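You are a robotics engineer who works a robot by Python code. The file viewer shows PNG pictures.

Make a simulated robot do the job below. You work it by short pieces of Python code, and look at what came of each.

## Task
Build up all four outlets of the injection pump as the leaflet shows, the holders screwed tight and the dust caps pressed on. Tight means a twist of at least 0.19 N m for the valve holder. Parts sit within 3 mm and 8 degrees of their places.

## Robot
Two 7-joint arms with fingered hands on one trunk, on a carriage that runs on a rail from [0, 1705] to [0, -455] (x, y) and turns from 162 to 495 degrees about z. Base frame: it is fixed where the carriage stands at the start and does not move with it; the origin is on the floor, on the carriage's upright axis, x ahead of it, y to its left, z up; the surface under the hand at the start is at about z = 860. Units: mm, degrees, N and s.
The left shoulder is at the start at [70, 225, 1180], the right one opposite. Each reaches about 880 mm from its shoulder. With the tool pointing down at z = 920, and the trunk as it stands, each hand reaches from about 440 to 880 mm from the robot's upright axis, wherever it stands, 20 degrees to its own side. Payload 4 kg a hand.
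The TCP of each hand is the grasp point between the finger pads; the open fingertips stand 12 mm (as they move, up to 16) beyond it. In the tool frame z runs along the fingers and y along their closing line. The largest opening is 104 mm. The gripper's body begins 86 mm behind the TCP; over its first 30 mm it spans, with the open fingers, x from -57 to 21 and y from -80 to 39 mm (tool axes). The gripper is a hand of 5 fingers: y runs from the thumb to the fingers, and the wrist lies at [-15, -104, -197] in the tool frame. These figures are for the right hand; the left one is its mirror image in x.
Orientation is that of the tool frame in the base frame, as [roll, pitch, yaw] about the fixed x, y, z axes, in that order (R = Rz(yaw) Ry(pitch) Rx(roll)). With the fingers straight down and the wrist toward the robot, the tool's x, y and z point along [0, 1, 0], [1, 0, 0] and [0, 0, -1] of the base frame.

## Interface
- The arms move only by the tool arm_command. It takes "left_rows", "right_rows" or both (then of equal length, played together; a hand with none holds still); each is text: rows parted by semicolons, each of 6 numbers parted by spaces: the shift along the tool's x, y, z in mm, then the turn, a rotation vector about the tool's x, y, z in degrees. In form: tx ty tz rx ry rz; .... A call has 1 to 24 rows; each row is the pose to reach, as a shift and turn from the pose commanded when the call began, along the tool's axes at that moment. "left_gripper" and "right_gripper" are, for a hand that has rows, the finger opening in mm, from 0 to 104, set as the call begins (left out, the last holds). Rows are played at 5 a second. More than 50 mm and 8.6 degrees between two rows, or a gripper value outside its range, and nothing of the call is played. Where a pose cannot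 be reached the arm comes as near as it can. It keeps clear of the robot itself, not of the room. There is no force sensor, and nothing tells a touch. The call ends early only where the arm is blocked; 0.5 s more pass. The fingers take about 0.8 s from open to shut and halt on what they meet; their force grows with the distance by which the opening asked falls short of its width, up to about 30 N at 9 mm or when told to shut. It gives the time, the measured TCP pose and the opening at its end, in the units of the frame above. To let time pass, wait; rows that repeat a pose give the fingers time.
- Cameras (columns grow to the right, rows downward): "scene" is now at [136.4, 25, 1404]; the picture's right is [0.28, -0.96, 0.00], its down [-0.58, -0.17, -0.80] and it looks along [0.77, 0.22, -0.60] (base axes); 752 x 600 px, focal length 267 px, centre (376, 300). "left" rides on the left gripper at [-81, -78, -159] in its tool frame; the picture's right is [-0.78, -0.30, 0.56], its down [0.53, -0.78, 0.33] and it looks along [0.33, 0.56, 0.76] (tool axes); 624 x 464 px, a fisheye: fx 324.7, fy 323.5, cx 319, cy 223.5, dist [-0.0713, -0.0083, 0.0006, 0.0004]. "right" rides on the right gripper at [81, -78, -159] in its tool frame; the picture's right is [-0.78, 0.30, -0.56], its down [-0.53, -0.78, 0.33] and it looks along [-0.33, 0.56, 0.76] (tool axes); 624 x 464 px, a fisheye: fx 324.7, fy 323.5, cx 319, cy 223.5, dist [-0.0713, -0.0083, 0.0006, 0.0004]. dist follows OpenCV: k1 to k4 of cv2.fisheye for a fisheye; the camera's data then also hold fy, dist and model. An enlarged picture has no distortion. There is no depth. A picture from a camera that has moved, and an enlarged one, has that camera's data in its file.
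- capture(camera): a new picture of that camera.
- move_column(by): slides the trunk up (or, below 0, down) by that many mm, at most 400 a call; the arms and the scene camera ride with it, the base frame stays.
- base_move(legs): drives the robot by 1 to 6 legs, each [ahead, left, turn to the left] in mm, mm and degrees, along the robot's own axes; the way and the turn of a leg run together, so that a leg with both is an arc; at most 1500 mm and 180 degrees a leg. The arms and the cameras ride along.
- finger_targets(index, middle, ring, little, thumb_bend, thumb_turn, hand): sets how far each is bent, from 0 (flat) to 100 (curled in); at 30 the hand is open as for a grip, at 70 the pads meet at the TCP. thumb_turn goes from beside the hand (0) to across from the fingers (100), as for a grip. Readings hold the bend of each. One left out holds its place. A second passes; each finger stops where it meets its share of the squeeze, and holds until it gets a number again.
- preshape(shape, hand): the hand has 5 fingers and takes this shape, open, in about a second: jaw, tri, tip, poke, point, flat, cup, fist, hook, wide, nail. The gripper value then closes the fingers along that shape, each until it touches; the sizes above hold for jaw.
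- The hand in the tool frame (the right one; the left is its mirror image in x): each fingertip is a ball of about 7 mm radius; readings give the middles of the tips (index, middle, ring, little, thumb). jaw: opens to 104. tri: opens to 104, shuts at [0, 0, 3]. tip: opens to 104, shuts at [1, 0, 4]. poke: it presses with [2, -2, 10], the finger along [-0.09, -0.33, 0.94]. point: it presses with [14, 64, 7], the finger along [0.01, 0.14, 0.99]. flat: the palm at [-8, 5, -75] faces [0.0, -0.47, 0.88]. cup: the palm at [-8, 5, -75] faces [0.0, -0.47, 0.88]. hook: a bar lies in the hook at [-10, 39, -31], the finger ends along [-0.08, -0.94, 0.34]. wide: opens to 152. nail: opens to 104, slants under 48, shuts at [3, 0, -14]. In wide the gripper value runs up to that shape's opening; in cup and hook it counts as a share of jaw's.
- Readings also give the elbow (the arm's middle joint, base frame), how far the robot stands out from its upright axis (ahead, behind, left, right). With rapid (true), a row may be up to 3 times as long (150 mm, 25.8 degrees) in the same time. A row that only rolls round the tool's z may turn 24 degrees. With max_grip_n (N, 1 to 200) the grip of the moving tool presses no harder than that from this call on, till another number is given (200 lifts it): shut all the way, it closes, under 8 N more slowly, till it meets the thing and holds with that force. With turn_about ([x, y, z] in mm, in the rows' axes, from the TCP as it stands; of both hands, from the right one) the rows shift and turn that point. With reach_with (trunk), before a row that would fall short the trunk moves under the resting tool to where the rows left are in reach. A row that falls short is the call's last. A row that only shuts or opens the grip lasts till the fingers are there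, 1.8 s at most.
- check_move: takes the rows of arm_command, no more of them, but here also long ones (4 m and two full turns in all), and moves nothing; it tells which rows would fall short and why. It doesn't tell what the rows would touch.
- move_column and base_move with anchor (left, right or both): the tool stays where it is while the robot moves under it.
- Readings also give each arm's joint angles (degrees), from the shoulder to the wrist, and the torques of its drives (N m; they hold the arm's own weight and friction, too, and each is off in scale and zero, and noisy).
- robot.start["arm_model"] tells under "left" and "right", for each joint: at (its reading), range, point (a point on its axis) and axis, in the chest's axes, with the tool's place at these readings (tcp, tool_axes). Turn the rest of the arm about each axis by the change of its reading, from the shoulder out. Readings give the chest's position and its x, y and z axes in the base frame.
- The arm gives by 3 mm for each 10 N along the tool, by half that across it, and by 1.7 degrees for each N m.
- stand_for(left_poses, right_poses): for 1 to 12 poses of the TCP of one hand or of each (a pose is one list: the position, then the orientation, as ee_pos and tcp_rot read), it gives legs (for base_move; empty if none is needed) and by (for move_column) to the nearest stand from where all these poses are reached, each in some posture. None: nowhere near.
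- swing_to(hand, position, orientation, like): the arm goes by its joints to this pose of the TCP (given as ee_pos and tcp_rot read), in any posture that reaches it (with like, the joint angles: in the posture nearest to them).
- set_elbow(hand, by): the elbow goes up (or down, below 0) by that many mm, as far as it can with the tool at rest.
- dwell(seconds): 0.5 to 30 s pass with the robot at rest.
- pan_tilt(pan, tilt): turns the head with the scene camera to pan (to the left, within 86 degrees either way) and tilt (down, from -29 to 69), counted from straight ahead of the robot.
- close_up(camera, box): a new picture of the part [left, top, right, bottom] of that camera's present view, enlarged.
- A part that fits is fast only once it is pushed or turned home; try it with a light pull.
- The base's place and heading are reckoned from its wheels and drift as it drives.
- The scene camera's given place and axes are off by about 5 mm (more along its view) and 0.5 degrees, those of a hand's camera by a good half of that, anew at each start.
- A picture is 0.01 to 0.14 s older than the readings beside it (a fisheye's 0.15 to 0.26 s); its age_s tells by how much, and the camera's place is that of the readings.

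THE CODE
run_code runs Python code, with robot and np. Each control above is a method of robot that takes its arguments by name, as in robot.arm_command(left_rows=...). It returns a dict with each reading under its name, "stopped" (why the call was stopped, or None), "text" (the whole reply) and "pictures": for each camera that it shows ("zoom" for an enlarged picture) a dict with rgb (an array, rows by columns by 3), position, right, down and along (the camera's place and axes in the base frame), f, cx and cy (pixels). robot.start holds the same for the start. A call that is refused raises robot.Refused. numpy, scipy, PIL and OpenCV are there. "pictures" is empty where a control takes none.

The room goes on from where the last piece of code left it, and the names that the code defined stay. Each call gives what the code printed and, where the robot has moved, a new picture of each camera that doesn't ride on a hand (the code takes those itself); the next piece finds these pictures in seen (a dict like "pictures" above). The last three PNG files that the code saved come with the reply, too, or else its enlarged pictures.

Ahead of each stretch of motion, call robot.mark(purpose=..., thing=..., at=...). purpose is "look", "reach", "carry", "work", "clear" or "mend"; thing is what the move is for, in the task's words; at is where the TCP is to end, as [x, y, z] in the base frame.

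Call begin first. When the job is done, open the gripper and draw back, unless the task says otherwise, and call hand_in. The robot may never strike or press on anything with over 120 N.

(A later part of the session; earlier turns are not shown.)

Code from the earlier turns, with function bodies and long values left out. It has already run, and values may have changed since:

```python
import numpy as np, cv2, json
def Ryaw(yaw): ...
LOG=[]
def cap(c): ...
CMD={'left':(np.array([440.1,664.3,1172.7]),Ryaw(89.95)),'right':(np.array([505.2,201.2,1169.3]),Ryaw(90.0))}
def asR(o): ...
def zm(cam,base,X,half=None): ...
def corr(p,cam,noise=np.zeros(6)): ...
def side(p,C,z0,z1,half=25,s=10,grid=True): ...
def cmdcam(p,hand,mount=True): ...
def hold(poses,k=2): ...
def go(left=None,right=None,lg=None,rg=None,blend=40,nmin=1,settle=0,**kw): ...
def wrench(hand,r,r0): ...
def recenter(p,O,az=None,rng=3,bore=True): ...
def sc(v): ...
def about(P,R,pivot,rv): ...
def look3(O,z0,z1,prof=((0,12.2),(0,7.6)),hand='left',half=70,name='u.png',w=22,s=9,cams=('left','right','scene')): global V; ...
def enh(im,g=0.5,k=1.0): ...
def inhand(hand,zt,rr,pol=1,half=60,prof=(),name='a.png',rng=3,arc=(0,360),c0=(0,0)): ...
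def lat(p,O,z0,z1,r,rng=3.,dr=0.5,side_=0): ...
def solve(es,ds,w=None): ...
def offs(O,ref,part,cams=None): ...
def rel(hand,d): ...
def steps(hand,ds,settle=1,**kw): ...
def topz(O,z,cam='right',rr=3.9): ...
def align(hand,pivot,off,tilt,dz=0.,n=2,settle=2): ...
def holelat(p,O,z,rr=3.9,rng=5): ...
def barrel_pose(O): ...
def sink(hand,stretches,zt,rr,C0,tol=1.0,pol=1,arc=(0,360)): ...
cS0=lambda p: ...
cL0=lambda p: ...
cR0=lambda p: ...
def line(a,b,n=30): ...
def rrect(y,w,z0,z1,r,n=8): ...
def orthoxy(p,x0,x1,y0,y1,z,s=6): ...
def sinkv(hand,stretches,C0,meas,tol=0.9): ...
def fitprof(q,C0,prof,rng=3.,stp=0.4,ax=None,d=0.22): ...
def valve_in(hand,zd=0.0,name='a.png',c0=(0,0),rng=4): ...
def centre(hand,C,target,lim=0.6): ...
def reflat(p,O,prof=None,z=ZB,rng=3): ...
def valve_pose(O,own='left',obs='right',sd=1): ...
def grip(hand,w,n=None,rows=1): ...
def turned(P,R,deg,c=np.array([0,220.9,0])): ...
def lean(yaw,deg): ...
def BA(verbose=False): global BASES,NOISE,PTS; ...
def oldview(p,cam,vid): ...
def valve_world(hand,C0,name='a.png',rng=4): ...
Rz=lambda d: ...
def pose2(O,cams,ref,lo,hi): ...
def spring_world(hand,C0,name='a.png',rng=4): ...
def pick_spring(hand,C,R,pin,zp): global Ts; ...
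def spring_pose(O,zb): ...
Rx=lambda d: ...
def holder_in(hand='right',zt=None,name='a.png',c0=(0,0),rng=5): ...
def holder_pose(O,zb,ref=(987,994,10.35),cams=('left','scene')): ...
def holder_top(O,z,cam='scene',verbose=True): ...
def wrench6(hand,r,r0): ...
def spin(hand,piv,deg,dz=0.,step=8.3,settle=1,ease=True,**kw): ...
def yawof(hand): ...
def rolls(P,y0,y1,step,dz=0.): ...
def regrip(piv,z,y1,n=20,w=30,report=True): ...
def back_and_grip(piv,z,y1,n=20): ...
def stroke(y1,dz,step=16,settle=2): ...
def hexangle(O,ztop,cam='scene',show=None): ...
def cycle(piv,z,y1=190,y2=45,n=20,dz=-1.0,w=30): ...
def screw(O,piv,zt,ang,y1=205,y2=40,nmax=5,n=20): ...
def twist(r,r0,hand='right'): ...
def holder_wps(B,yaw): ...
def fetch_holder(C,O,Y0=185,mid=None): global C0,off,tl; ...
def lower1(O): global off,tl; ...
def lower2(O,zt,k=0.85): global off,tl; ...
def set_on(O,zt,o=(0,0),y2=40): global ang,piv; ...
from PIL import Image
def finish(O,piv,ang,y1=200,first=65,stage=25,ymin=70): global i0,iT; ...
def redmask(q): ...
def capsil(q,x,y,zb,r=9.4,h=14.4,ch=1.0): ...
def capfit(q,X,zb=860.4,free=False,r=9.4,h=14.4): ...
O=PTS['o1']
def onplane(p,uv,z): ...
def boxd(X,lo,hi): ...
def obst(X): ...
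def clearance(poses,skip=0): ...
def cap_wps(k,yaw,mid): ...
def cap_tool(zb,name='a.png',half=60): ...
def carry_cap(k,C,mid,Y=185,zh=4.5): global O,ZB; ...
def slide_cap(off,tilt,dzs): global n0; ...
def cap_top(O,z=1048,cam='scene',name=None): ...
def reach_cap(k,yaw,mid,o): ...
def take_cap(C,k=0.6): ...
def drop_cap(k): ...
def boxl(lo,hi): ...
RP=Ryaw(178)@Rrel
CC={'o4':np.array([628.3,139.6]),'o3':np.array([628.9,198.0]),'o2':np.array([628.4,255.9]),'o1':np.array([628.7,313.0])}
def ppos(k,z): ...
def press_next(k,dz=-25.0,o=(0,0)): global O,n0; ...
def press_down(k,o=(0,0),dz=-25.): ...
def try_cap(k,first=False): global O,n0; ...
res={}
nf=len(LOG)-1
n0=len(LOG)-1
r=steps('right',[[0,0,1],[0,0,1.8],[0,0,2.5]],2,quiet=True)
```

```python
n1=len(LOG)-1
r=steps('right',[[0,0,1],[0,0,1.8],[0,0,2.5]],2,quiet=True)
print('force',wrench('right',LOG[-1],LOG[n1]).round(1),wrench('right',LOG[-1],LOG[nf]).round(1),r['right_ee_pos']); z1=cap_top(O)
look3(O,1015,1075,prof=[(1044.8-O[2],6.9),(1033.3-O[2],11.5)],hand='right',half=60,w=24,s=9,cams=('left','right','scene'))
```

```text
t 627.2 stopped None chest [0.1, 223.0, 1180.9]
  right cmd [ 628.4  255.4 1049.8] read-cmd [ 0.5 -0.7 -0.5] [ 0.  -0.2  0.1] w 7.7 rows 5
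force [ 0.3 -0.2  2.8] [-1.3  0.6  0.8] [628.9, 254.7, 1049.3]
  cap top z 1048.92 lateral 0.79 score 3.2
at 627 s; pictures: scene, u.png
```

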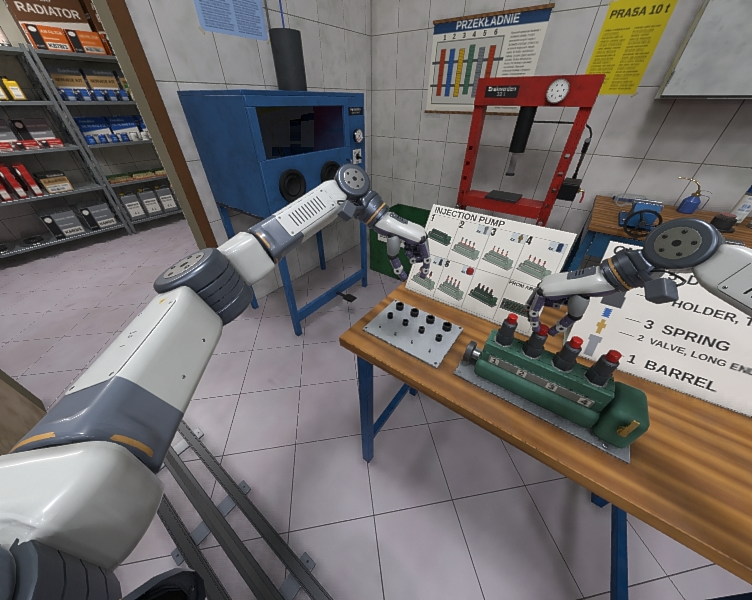

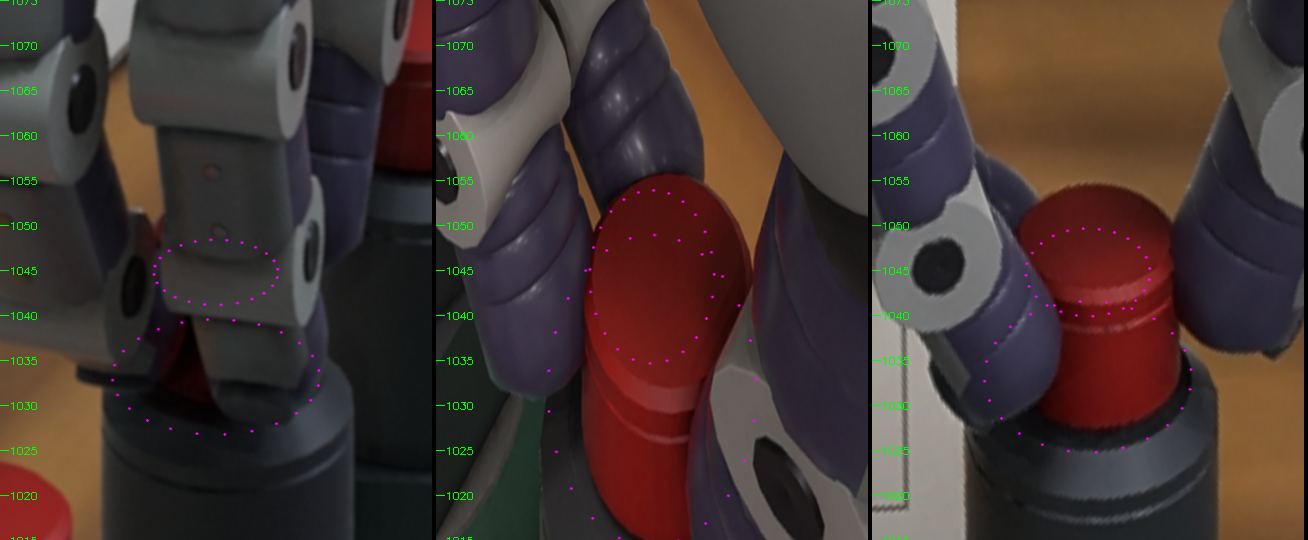

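```python
r=steps('right',[[0,0,0.8],[0,0,1.5],[0,0,2.0]],2,quiet=True)
print('force',wrench('right',LOG[-1],LOG[n1]).round(1),wrench('right',LOG[-1],LOG[nf]).round(1),r['right_ee_pos']); z1=cap_top(O)
look3(O,1015,1075,prof=[(1044.8-O[2],6.9),(1033.3-O[2],11.5)],hand='right',half=60,w=24,s=9,cams=('left','right','scene'))
```

```text
t 628.3 stopped None chest [0.0, 222.9, 1180.9]
  right cmd [ 628.4  255.4 1051.8] read-cmd [ 1.7 -0.7 -0.5] [ 0.1 -0.2  0.1] w 7.7 rows 5
force [1.3 0.7 2.2] [-0.2  1.5  0.3] [630.1, 254.7, 1051.3]
  cap top z 1051.39 lateral 0.80 score 3.0
at 628 s; pictures: scene, u.png
```

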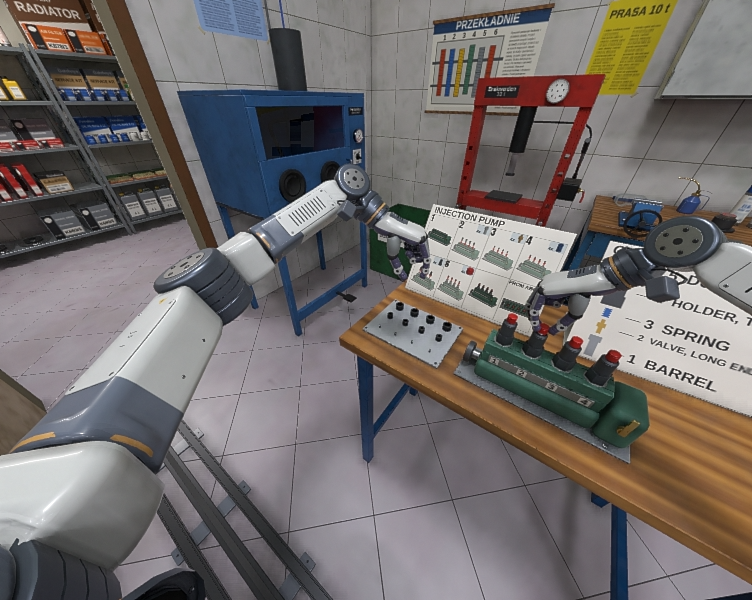

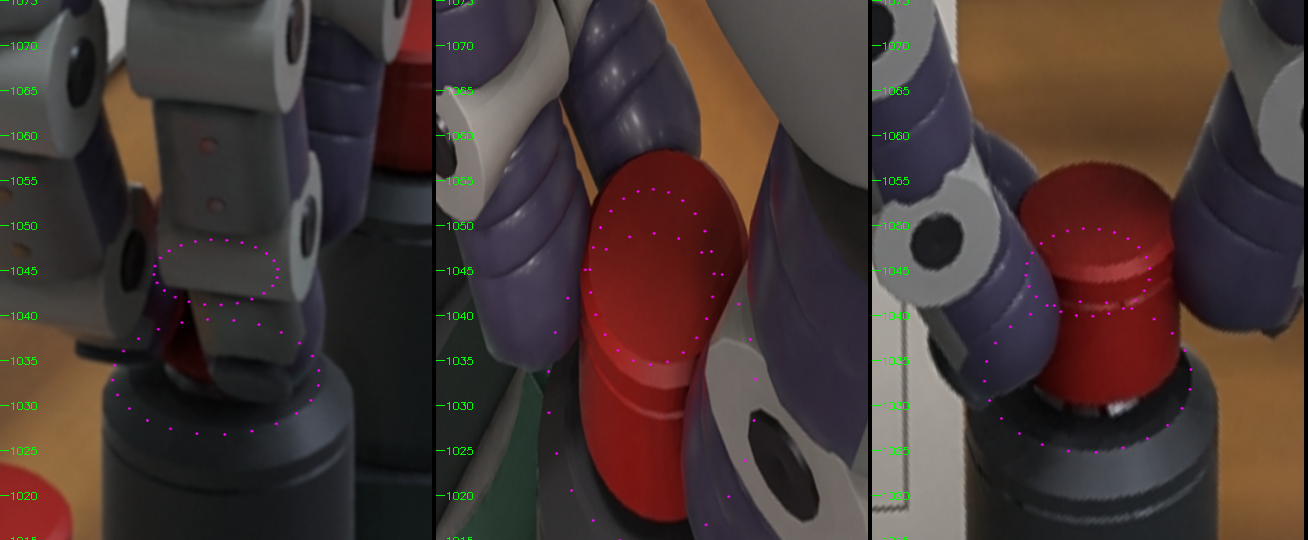

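```python
r=steps('right',[[0,0,-2.6]],0,quiet=True)
P=CMD['right'][0]; robot.mark(purpose='clear',thing='dust cap on outlet 2',at=[float(P[0]),float(P[1]),1080.])
r=grip('right',28,None,1)
r=steps('right',[[0,0,10],[0,0,22],[0,0,31]],1,quiet=True)
for k in CC: cap_top(PTS[k])
```

```text
t 628.8 stopped None chest [0.0, 222.7, 1181.0]
  right cmd [ 628.4  255.4 1049.2] read-cmd [ 1.3 -1.4  1.9] [ 0.1 -0.3  0.1] w 7.7 rows 1
t 630.2 stopped None chest [0.3, 221.0, 1181.4]
  right cmd [ 628.4  255.4 1049.2] read-cmd [ 0.2 -0.5  0.4] [ 0.1 -0.2  0.1] w 28.4 rows 1
[[8.7, 21.0, 3.9], [-8.0, 21.3, 3.7], [-24.7, -7.3, -56.4], [-37.1, -8.3, -61.3], [-0.4, -21.6, 3.6]] [59.0, 59.0, 96.0, 97.0, 59.0, 100.0]
t 631.5 stopped None chest [0.3, 221.9, 1178.6]
  right cmd [ 628.4  255.4 1080.2] read-cmd [ 1.7 -1.9  0.1] [ 0.1 -0.2  0.1] w 28.1 rows 4
  cap top z 1048.74 lateral 0.37 score 4.4
  cap top z 1048.71 lateral 0.41 score 4.2
  cap top z 1048.34 lateral 0.59 score 2.8
  cap top z 1048.57 lateral 0.40 score 3.6
at 632 s; pictures: scene, 1638_zoom.png, 1640_zoom.png, 1642_zoom.png
```

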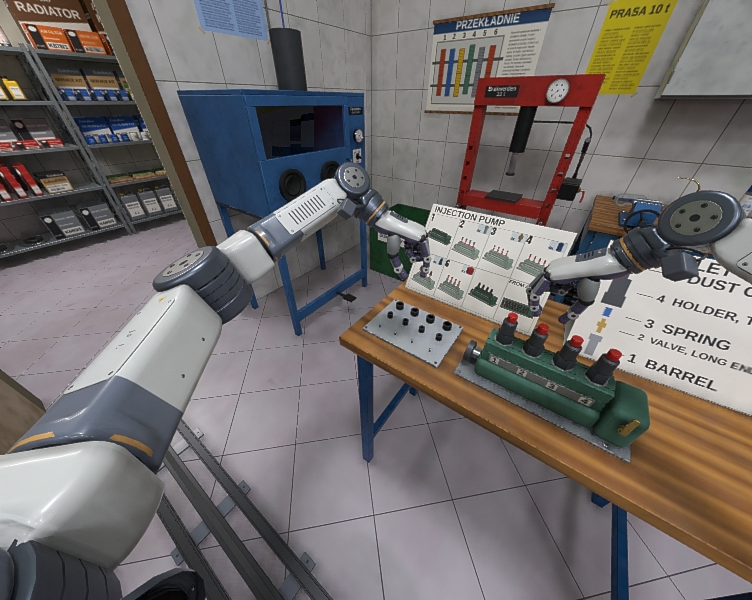

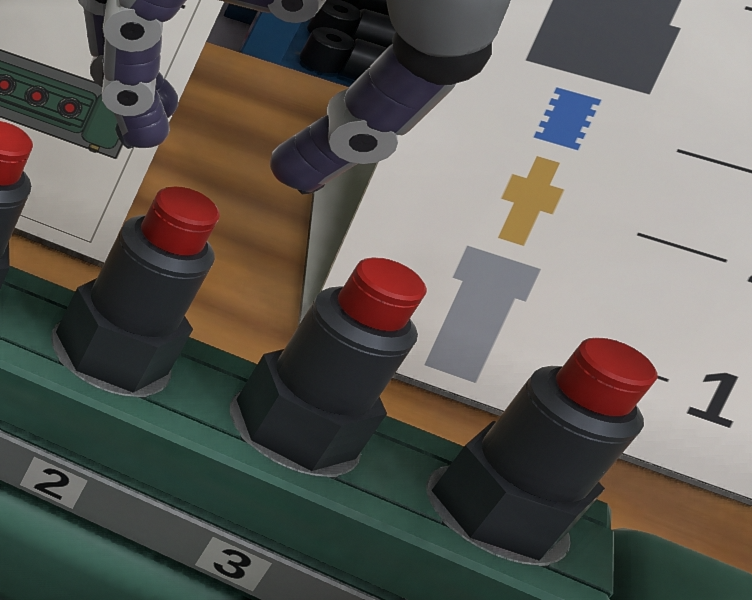

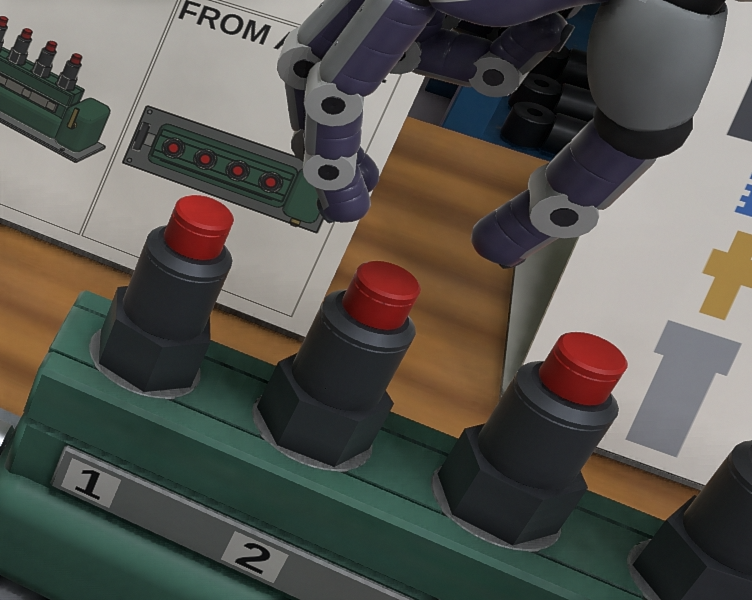

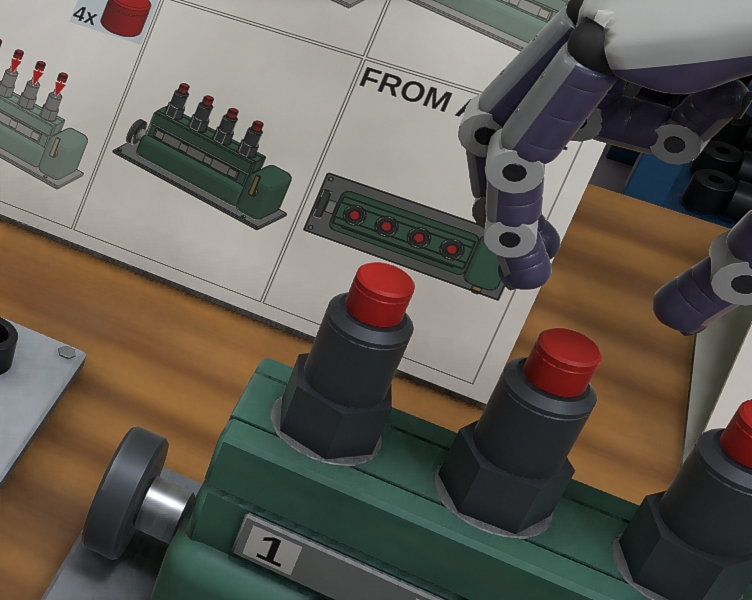

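```python
from scipy.ndimage import gaussian_filter1d
def cap_rel(k,cams=('scene','left'),show=False):
    O=PTS[k]; es=[];ds=[];out=[];ims=[]; hs={}
    for c in cams:
        b=corr(cap(c),c); p=corr(zm(c,b,[O[0],O[1],1032.],None if c=='scene' else 40),c)
        a0,r0,e=lat(p,O,1014,1026,14,dr=0.3,rng=3); a1,r1,_=lat(p,O,1036,1044,9.27,dr=0.3,rng=3); a2,r2,_=lat(p,O,1045,1047.5,9.27,dr=0.3,rng=3)
        es.append(e); ds.append(a1-a0)
        im,q=side(p,O,1015,1060,16,20,grid=False); ims.append(im); j=int((a0+16)*20); col=im[:,j-30:j+30].astype(float).mean(1); z=1060-(np.arange(len(col))+.5)/20
        red=gaussian_filter1d(col[:,0]-col[:,1],2); g=np.gradient(red); lum=np.gradient(gaussian_filter1d(col.mean(1),3))
        def pk(s,lo,hi):
            m=(z>lo)&(z<hi); i=np.where(m)[0][np.argmax(s[m])]; w=np.clip(s[i-8:i+9]-0.5*s[i],0,None); return (w*z[i-8:i+9]).sum()/w.sum()
        t=np.tan(np.arctan2(p['position'][2]-1033,np.linalg.norm(p['position'][:2]-O[:2])))
        zr=pk(-g,1034-9.3*t-2.5,1034-9.3*t+2.5)+9.2*t; zs=pk(lum,1033.3-11.5*t-2,1033.3-11.5*t+1.2)+11.5*t; zt=pk(g,1048+9*t-2.5,1048+9*t+2.5)-8.35*t
        hs[c]=(zr-zs,zt-zs,t,e); out.append(f'{c}: cap-body {a1-a0:+.2f} (top {a2-a0:+.2f}) r {r1:.2f} rim-shoulder {zr-zs:.2f} top-shoulder {zt-zs:.2f}')
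    xy,_=solve(es,ds); e=hs['scene'][3]; v=np.array([-e[1],e[0]])
    print(k,' | '.join(out),'xy',xy.round(2),'true rim gap %.2f'%(hs['scene'][0]-(xy@v)*hs['scene'][2])); return ims
ims=[]
for k in ('o1','o2','o3','o4'): ims.append(cap_rel(k))
a=np.hstack([i[0][::2,::2] for i in ims]); b=np.hstack([i[1][::2,::2] for i in ims]); Image.fromarray(np.vstack([a,b])).save('a.png')
```

```text
o1 scene: cap-body -0.06 (top -0.04) r 9.37 rim-shoulder 0.57 top-shoulder 14.74 | left: cap-body -0.10 (top -0.10) r 9.37 rim-shoulder 4.38 top-shoulder 18.33 xy [0.08 0.06] true rim gap 0.51
o2 scene: cap-body +0.20 (top +0.20) r 9.27 rim-shoulder 0.29 top-shoulder 14.52 | left: cap-body +0.36 (top +0.42) r 9.42 rim-shoulder 2.21 top-shoulder 16.17 xy [-0.31 -0.18] true rim gap 0.50
o3 scene: cap-body -0.02 (top -0.04) r 9.37 rim-shoulder 0.68 top-shoulder 14.87 | left: cap-body -0.10 (top -0.22) r 9.32 rim-shoulder 1.09 top-shoulder 15.15 xy [0.11 0.  ] true rim gap 0.61
o4 scene: cap-body +0.06 (top +0.06) r 9.37 rim-shoulder 0.78 top-shoulder 14.89 | left: cap-body -0.18 (top -0.20) r 9.22 rim-shoulder 1.05 top-shoulder 15.16 xy [ 0.24 -0.13] true rim gap 0.60
at 632 s; pictures: a.png
```

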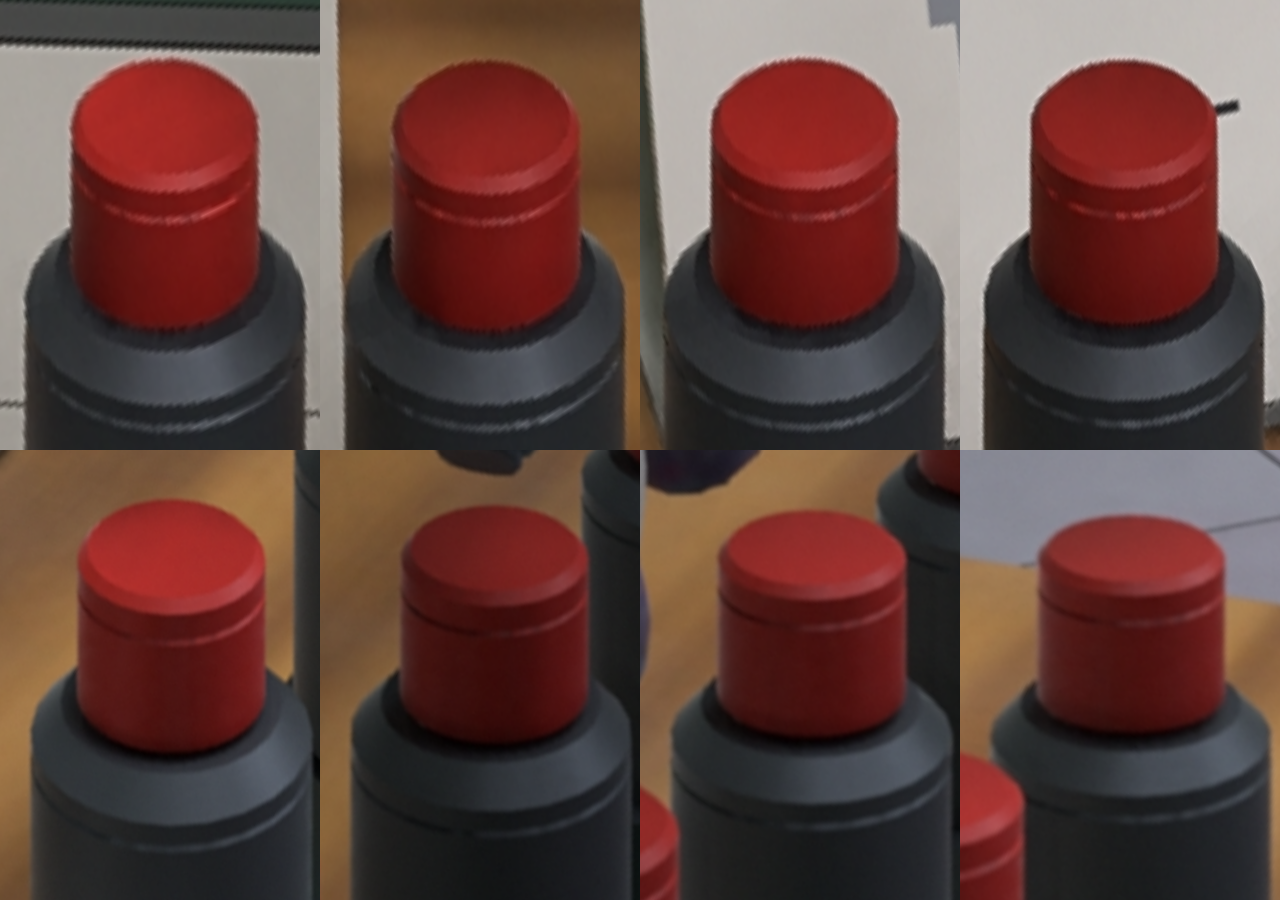

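```python
def try_light(k,n=1.2,lift=4.5,z=1046.3):
    global O,n0
    O=PTS[k]; P,R=CMD['right']; H=np.array([*CC[k],z]); R1=Ryaw(180)
    robot.mark(purpose='reach',thing='dust cap on outlet %s, to try it with a light pull'%k[1],at=[float(x) for x in H])
    r=go(right=([([P[0],P[1],1072],R1,16)] if P[2]<1068 else [])+[([H[0],H[1],1072],R1,25),(H,R1,14)],blend=[8,8][:2 if P[2]<1068 else 1],quiet=True,rg=24)
    robot.mark(purpose='work',thing='dust cap on outlet %s: light pull'%k[1],at=[float(H[0]),float(H[1]),z+lift])
    r=grip('right',0,n,4); n0=len(LOG)-1; z0=cap_top(O)
    look3(O,1015,1075,prof=[(1044.8-O[2],6.9),(1033.3-O[2],11.5)],hand='right',half=60,w=24,s=9,cams=('left','right','scene'),name='g%s.png'%k[1])
    r=steps('right',[[0,0,lift*t] for t in (.25,.5,.75,1)],2,quiet=True)
    print('force',wrench('right',LOG[-1],LOG[n0]).round(1),r['right_fingertips']); z1=cap_top(O); print('cap rose %.2f'%(z1-z0),'hand rose %.1f'%(r['right_ee_pos'][2]-LOG[n0]['right_ee_pos'][2]))
    look3(O,1015,1075,prof=[(1044.8-O[2],6.9),(1033.3-O[2],11.5)],hand='right',half=60,w=24,s=9,cams=('left','right','scene'),name='t%s.png'%k[1])
    return z1-z0
try_light('o3',lift=3.5)
```

```text
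t 633.2 stopped None chest [0.5, 221.8, 1178.4]
  right cmd [ 628.9  198.  1046.3] read-cmd [1.1 1.  1. ] [ 0.1 -0.2  0.1] w 26.4 rows 6
t 634.8 stopped None chest [0.5, 222.1, 1178.4]
  right cmd [ 628.9  198.  1046.3] read-cmd [1.1 1.3 0.7] [ 0.1 -0.2  0.1] w 13.7 rows 4
[[9.7, 9.2, 4.1], [-8.7, 11.9, 3.6], [-25.3, -6.2, -56.5], [-36.9, -7.6, -63.6], [-0.2, -18.4, 3.2]] [67.0, 67.0, 96.0, 97.0, 62.0, 100.0]
  cap top z 1048.68 lateral 0.42 score 4.3
t 636.1 stopped None chest [0.5, 222.0, 1178.4]
  right cmd [ 628.9  198.  1049.8] read-cmd [-0.4  0.1  0. ] [ 0.1 -0.2  0.1] w 13.4 rows 6
force [1.4 0.8 1.2] [[8.8, 10.8, 4.2], [-8.7, 11.9, 3.6], [-25.3, -6.2, -56.5], [-36.9, -7.6, -63.6], [-0.2, -18.4, 3.2]]
  cap top z 1048.70 lateral 0.45 score 4.2
cap rose 0.03 hand rose 2.8
at 636 s; pictures: scene, g3.png, t3.png
```

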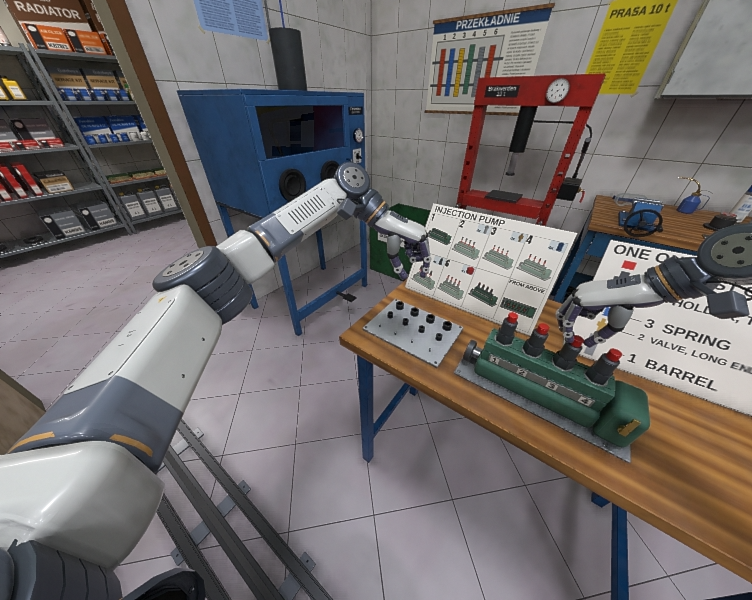

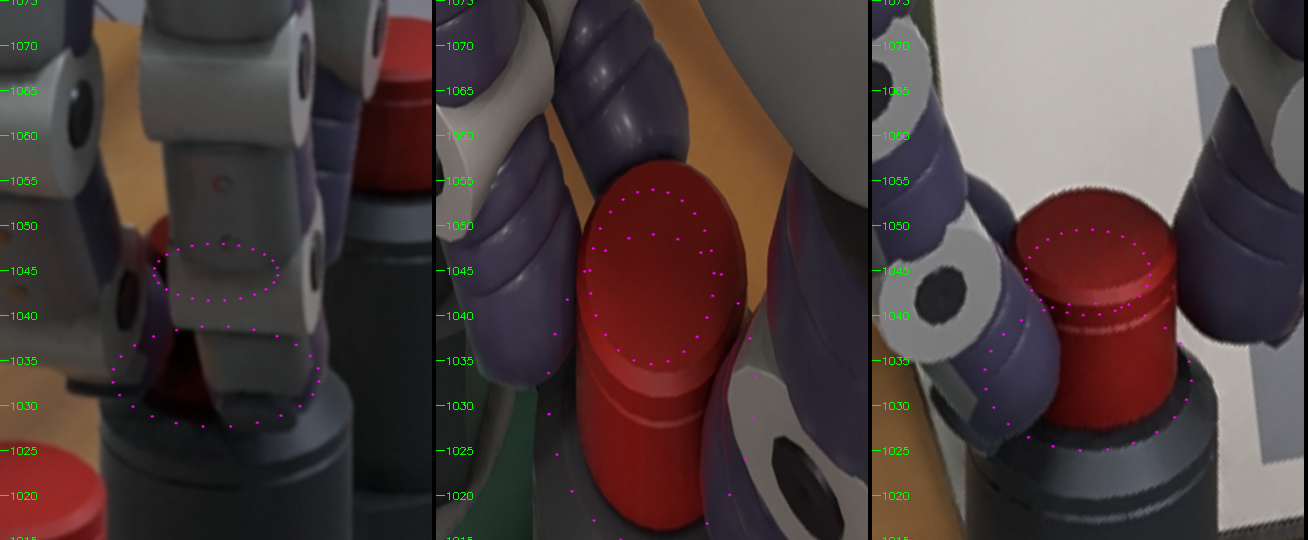

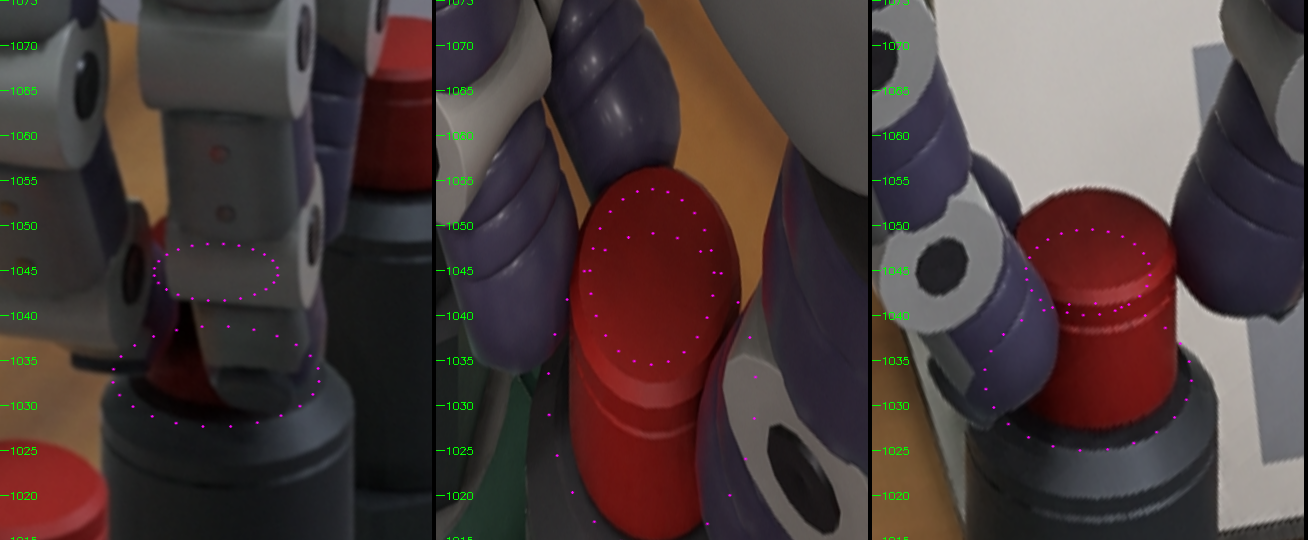

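```python
P=CMD['right'][0]; robot.mark(purpose='clear',thing='dust cap on outlet 3',at=[float(P[0]),float(P[1]),1072.])
r=grip('right',24,None,1); cap_top(PTS['o3'])
try_light('o4',n=1.5,lift=3.5)
```

```text
t 637.1 stopped None chest [0.5, 221.9, 1178.4]
  right cmd [ 628.9  198.  1049.8] read-cmd [-0.2 -0.1  0.5] [ 0.1 -0.2  0.1] w 22.9 rows 1
[[8.4, 19.2, 4.0], [-9.2, 18.9, 4.3], [-24.1, -7.3, -55.2], [-36.3, -8.1, -61.7], [-0.9, -19.2, 2.9]] [61.0, 61.0, 95.0, 96.0, 61.0, 100.0]
  cap top z 1048.70 lateral 0.39 score 4.5
t 638.9 stopped None chest [0.5, 222.3, 1181.7]
  right cmd [ 628.3  139.6 1046.3] read-cmd [ 0.7 -1.9 -0.5] [ 0.1 -0.2  0.1] w 22.9 rows 7
t 640.3 stopped None chest [0.4, 222.5, 1181.7]
  right cmd [ 628.3  139.6 1046.3] read-cmd [ 0.7 -1.6 -0.3] [ 0.1 -0.2  0.1] w 12.7 rows 4
[[8.6, 12.9, 3.6], [-9.3, 14.2, 4.0], [-24.9, -7.4, -56.9], [-36.7, -8.3, -64.0], [0.2, -15.0, 3.6]] [65.0, 64.0, 96.0, 97.0, 65.0, 100.0]
  cap top z 1048.69 lateral 0.22 score 4.4
t 641.6 stopped None chest [0.6, 222.4, 1181.7]
  right cmd [ 628.3  139.6 1049.8] read-cmd [ 1.2 -2.1  0.2] [ 0.1 -0.2  0.1] w 12.4 rows 6
force [0.7 0.4 2.6] [[8.6, 12.9, 3.6], [-9.3, 14.2, 4.0], [-24.9, -7.4, -56.9], [-36.7, -8.3, -64.0], [0.2, -15.0, 3.6]]
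  cap top z 1048.76 lateral 0.30 score 4.2
cap rose 0.07 hand rose 4.0
at 642 s; pictures: scene, g4.png, t4.png
```

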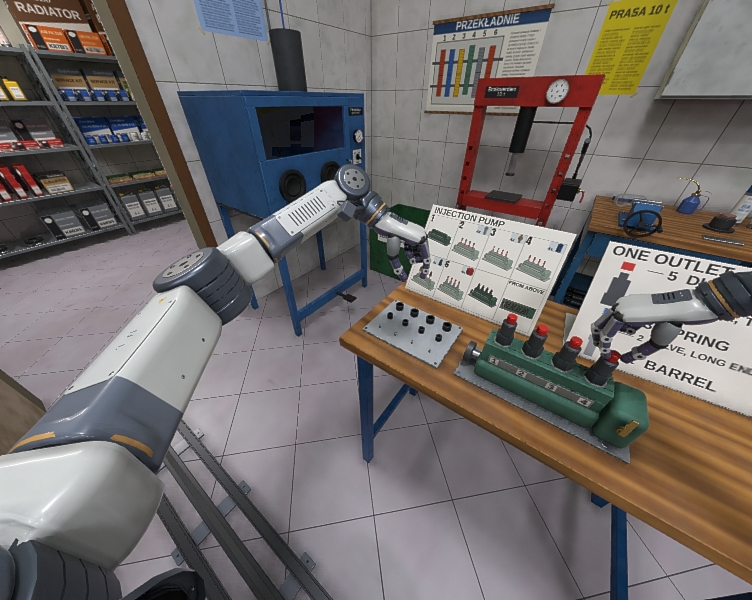

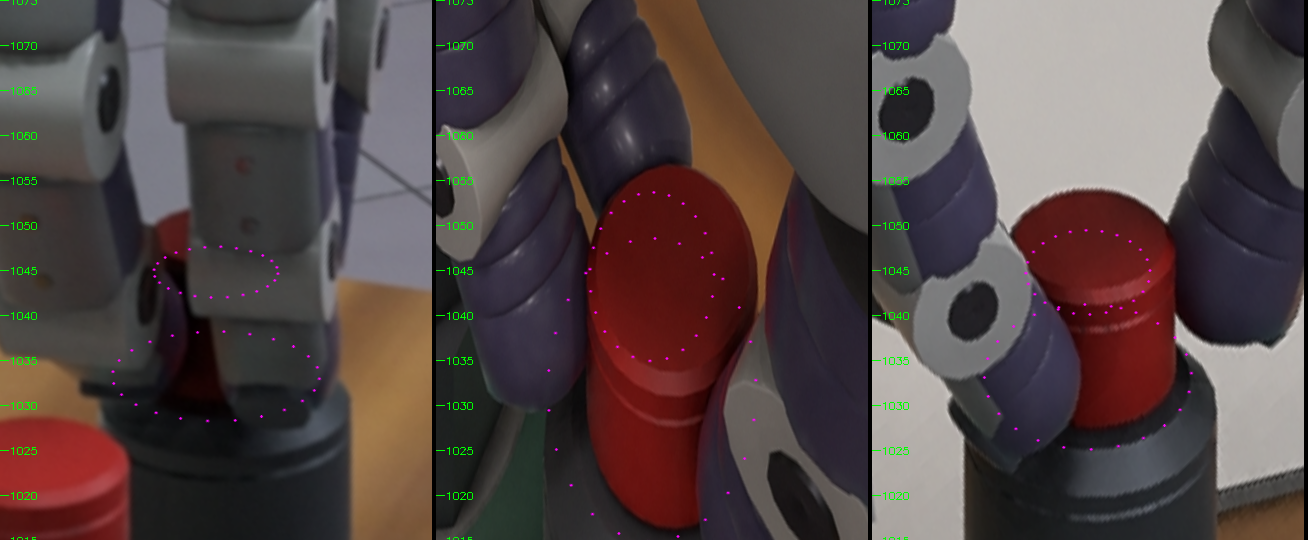

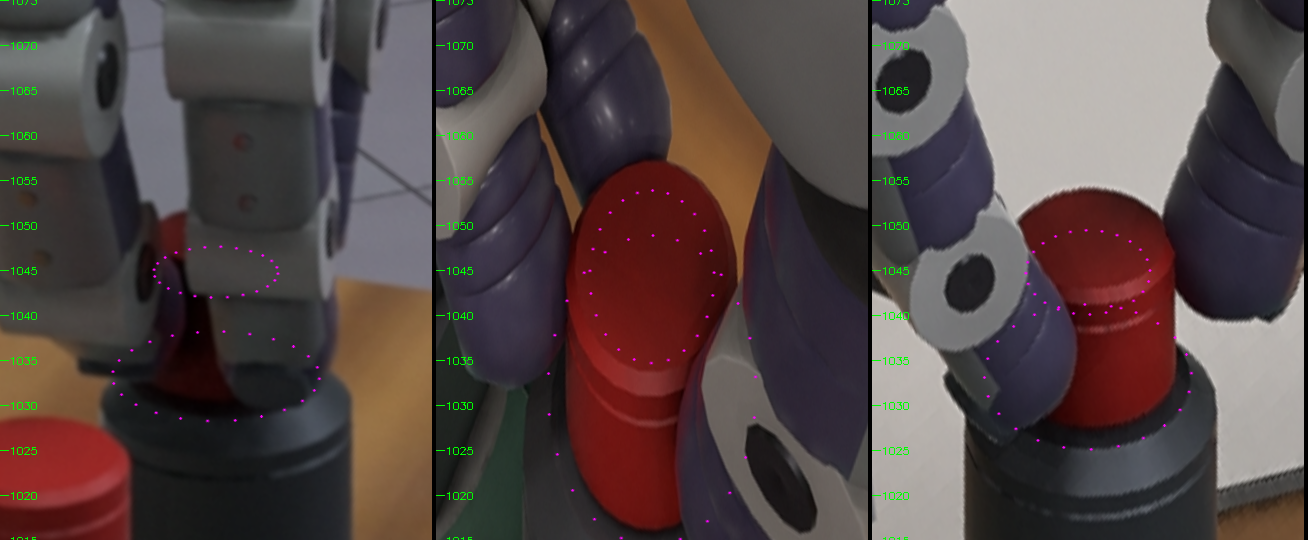

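```python
P,R=CMD['right']; robot.mark(purpose='clear',thing='dust cap on outlet 4',at=[float(P[0]),float(P[1]),1080.])
r=grip('right',24,None,1); cap_top(PTS['o4'])
H=ppos('o2',1061.5)+[0.6,0.3,0]
robot.mark(purpose='mend',thing='dust cap on outlet 2: press it home again',at=[float(x) for x in H])
r=go(right=[([P[0],P[1],1080],R,18),([H[0],H[1],1088],RP,25)],blend=[10],quiet=True)
r=robot.preshape(shape='poke',hand='right')
r=go(right=[(H,RP,12)],settle=2,quiet=True); n0=len(LOG)-1; O=PTS['o2']; print(r['right_fingertips'])
look3(O,1015,1105,prof=[(1048.6-O[2],8.35)],hand='right',half=80,w=40,s=6,cams=('left','right','scene'))
```

```text
t 642.8 stopped None chest [0.4, 222.5, 1181.7]
  right cmd [ 628.3  139.6 1049.8] read-cmd [ 1.  -1.  -0.6] [ 0.1 -0.2  0.1] w 22.7 rows 1
[[8.7, 18.8, 4.3], [-8.5, 19.1, 3.7], [-24.6, -6.8, -56.2], [-36.5, -7.3, -61.8], [-0.1, -19.9, 2.7]] [60.0, 61.0, 95.0, 97.0, 61.0, 100.0]
  cap top z 1048.72 lateral 0.24 score 4.5
t 644.9 stopped None chest [0.2, 221.7, 1185.6]
  right cmd [ 631.49  254.61 1088.  ] read-cmd [ 0.6 -0.9 -0.7] [-0.   -0.06  0.09] w 22.7 rows 8
t 647.7 stopped None chest [-0.0, 221.7, 1185.6]
  right cmd [ 631.49  254.61 1064.18] read-cmd [ 0.9 -1.8 -1.5] [-0.2   0.04  0.1 ] w 0.0 rows 5
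[[3.5, 0.9, 2.6], [-9.7, -3.7, -47.3], [-25.0, -7.4, -55.5], [-37.0, -9.3, -61.0], [5.7, -2.9, -40.9]]
at 648 s; pictures: scene, u.png
```

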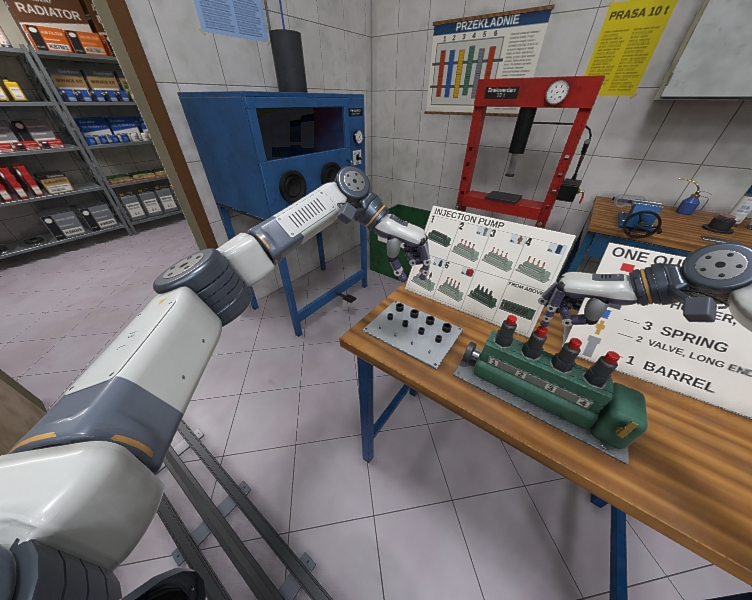

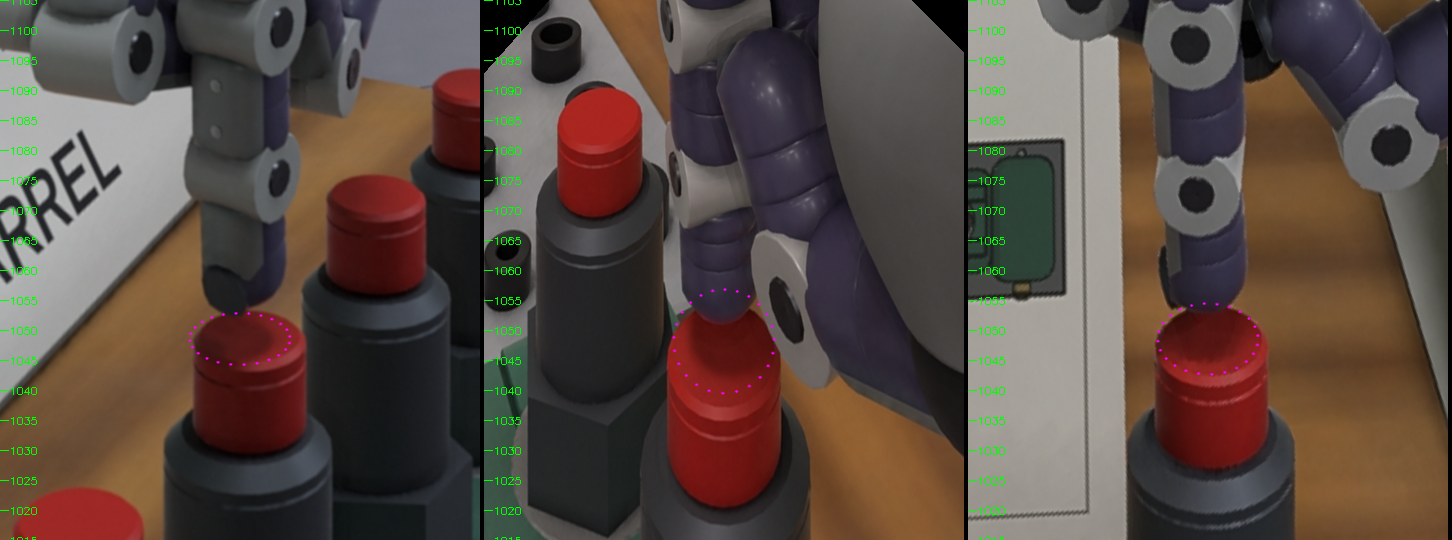

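```python
o=(-0.6,-0.6); dz=-29
r=steps('right',[[o[0],o[1],-5],[o[0],o[1],-10]]+[[o[0]+t,o[1]-.8*t,-10+(dz+10)*t] for t in (.25,.5,.75,1)],2,quiet=True,max_grip_n=30)
print('force',wrench('right',LOG[-1],LOG[n0]).round(1),r['right_fingertips'][0]); cap_top(O)
look3(O,1015,1105,prof=[(1048.6-O[2],8.35)],hand='right',half=80,w=40,s=6,cams=('left','right','scene'),name='p2.png')
press_next('o1',o=(0.3,0.0))
for k in ('o2','o3','o4'): cap_rel(k)
```

```text
t 649.5 stopped None chest [-3.8, 219.3, 1186.8]
  right cmd [ 631.89  253.21 1035.18] read-cmd [-1.3 -1.  21.2] [ 1.48 -0.6  -0.23] w 0.0 rows 8
force [  0.9   2.2 -29.9] [2.3, 2.9, 4.2]
  cap top z 1048.36 lateral 0.15 score 3.1
t 651.4 stopped None chest [0.0, 221.8, 1181.2]
  right cmd [ 631.49  311.41 1064.18] read-cmd [ 2.6 -1.4  0.2] [-0.   -0.06  0.09] w 0.0 rows 8
  cap top z 1048.77 lateral 0.23 score 4.3
o2 scene: cap-body +0.04 (top +0.04) r 9.32 rim-shoulder 0.72 top-shoulder 14.89 | left: cap-body +0.06 (top +0.10) r 9.37 rim-shoulder 0.80 top-shoulder 14.83 xy [-0.05 -0.04] true rim gap 0.75
o3 scene: cap-body +0.04 (top +0.00) r 9.37 rim-shoulder 0.72 top-shoulder 14.88 | left: cap-body -0.04 (top -0.08) r 9.32 rim-shoulder 0.81 top-shoulder 14.93 xy [ 0.06 -0.05] true rim gap 0.66
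o4 scene: cap-body +0.00 (top +0.00) r 9.37 rim-shoulder 0.77 top-shoulder 14.92 | left: cap-body -0.22 (top -0.22) r 9.27 rim-shoulder 0.84 top-shoulder 14.95 xy [ 0.26 -0.08] true rim gap 0.58
at 651 s; pictures: scene, p2.png, h1.png
```

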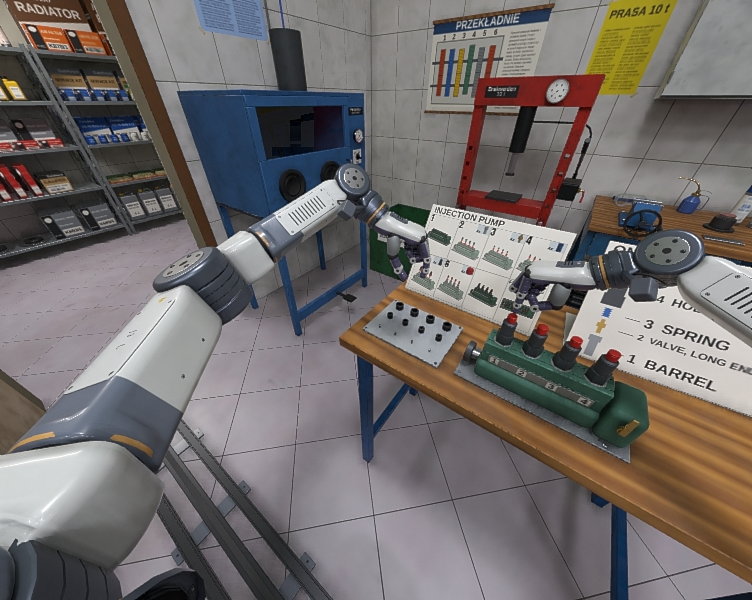

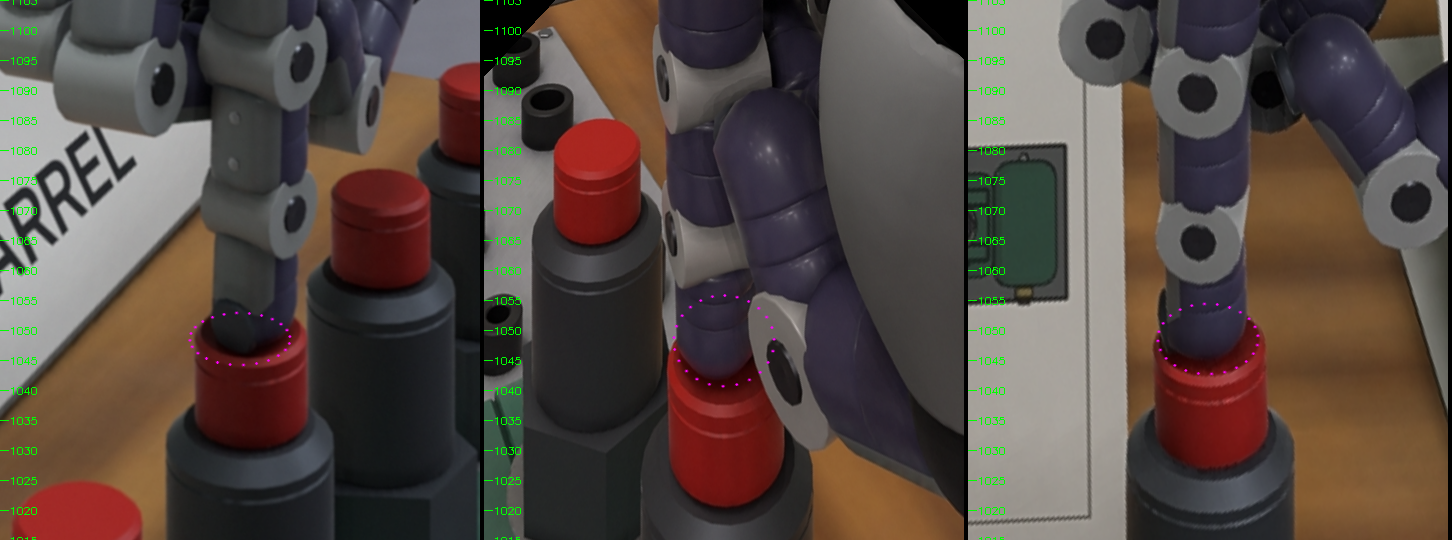

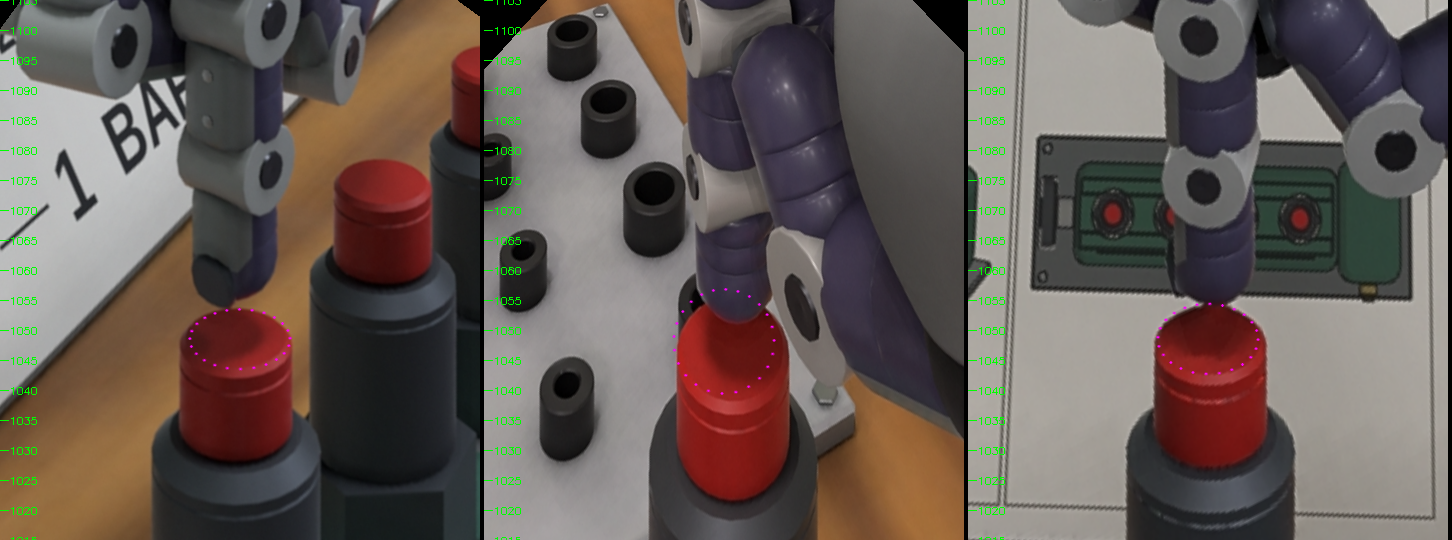

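```python
cap_rel('o1')
o=(-0.3,0.0); dz=-28
robot.mark(purpose='mend',thing='dust cap on outlet 1: press it home again',at=[float(x) for x in ppos('o1',1055)])
r=steps('right',[[o[0],o[1],-5],[o[0],o[1],-10]]+[[o[0]+t,o[1]-.8*t,-10+(dz+10)*t] for t in (.25,.5,.75,1)],2,quiet=True)
print('force',wrench('right',LOG[-1],LOG[n0]).round(1),r['right_fingertips'][0]); cap_top(O)
look3(O,1015,1105,prof=[(1048.6-O[2],8.35)],hand='right',half=80,w=40,s=6,cams=('left','right','scene'),name='p1.png')
P,R=CMD['right']
robot.mark(purpose='clear',thing='dust cap on outlet 1',at=[628.7,313.,1082.])
r=go(right=[([P[0],P[1],1070],RP,16),([628.7,313.,1082],180,16)],blend=[6],quiet=True)
for k in ('o1','o2','o3','o4'): cap_rel(k)
for k in CC: cap_top(PTS[k])
```

```text
o1 scene: cap-body -0.04 (top -0.04) r 9.37 rim-shoulder 0.54 top-shoulder 14.80 | left: cap-body -0.10 (top -0.04) r 9.32 rim-shoulder -0.41 top-shoulder 13.63 xy [0.09 0.04] true rim gap 0.47
t 653.1 stopped None chest [-3.9, 221.0, 1181.3]
  right cmd [ 632.19  310.61 1036.18] read-cmd [-1.7 -2.5 19.8] [ 1.48 -0.5  -0.13] w 0.0 rows 8
force [  2.7   2.4 -27.7] [1.6, 1.3, 2.7]
  cap top z 1048.45 lateral 0.23 score 3.4
t 655.5 stopped None chest [-0.2, 222.3, 1178.5]
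  right cmd [ 628.7  313.  1082. ] read-cmd [ 1.2 -1.6 -0.6] [ 0.1 -0.2  0. ] w 0.0 rows 10
o1 scene: cap-body +0.00 (top +0.04) r 9.37 rim-shoulder 0.68 top-shoulder 14.84 | left: cap-body -0.06 (top -0.04) r 9.37 rim-shoulder 0.84 top-shoulder 14.83 xy [0.07 0.  ] true rim gap 0.63
o2 scene: cap-body +0.06 (top +0.06) r 9.32 rim-shoulder 0.71 top-shoulder 14.95 | left: cap-body +0.06 (top +0.06) r 9.42 rim-shoulder 0.86 top-shoulder 14.91 xy [-0.04 -0.06] true rim gap 0.74
o3 scene: cap-body -0.04 (top -0.04) r 9.37 rim-shoulder 0.69 top-shoulder 14.87 | left: cap-body -0.10 (top -0.16) r 9.37 rim-shoulder 0.90 top-shoulder 14.97 xy [0.1  0.02] true rim gap 0.62
o4 scene: cap-body +0.04 (top +0.04) r 9.37 rim-shoulder 0.70 top-shoulder 14.80 | left: cap-body -0.18 (top -0.20) r 9.27 rim-shoulder 0.96 top-shoulder 15.00 xy [ 0.23 -0.11] true rim gap 0.52
  cap top z 1048.77 lateral 0.16 score 4.2
  cap top z 1048.76 lateral 0.25 score 4.2
  cap top z 1048.79 lateral 0.32 score 2.7
  cap top z 1048.84 lateral 0.43 score 3.7
at 655 s; pictures: scene, p1.png
```

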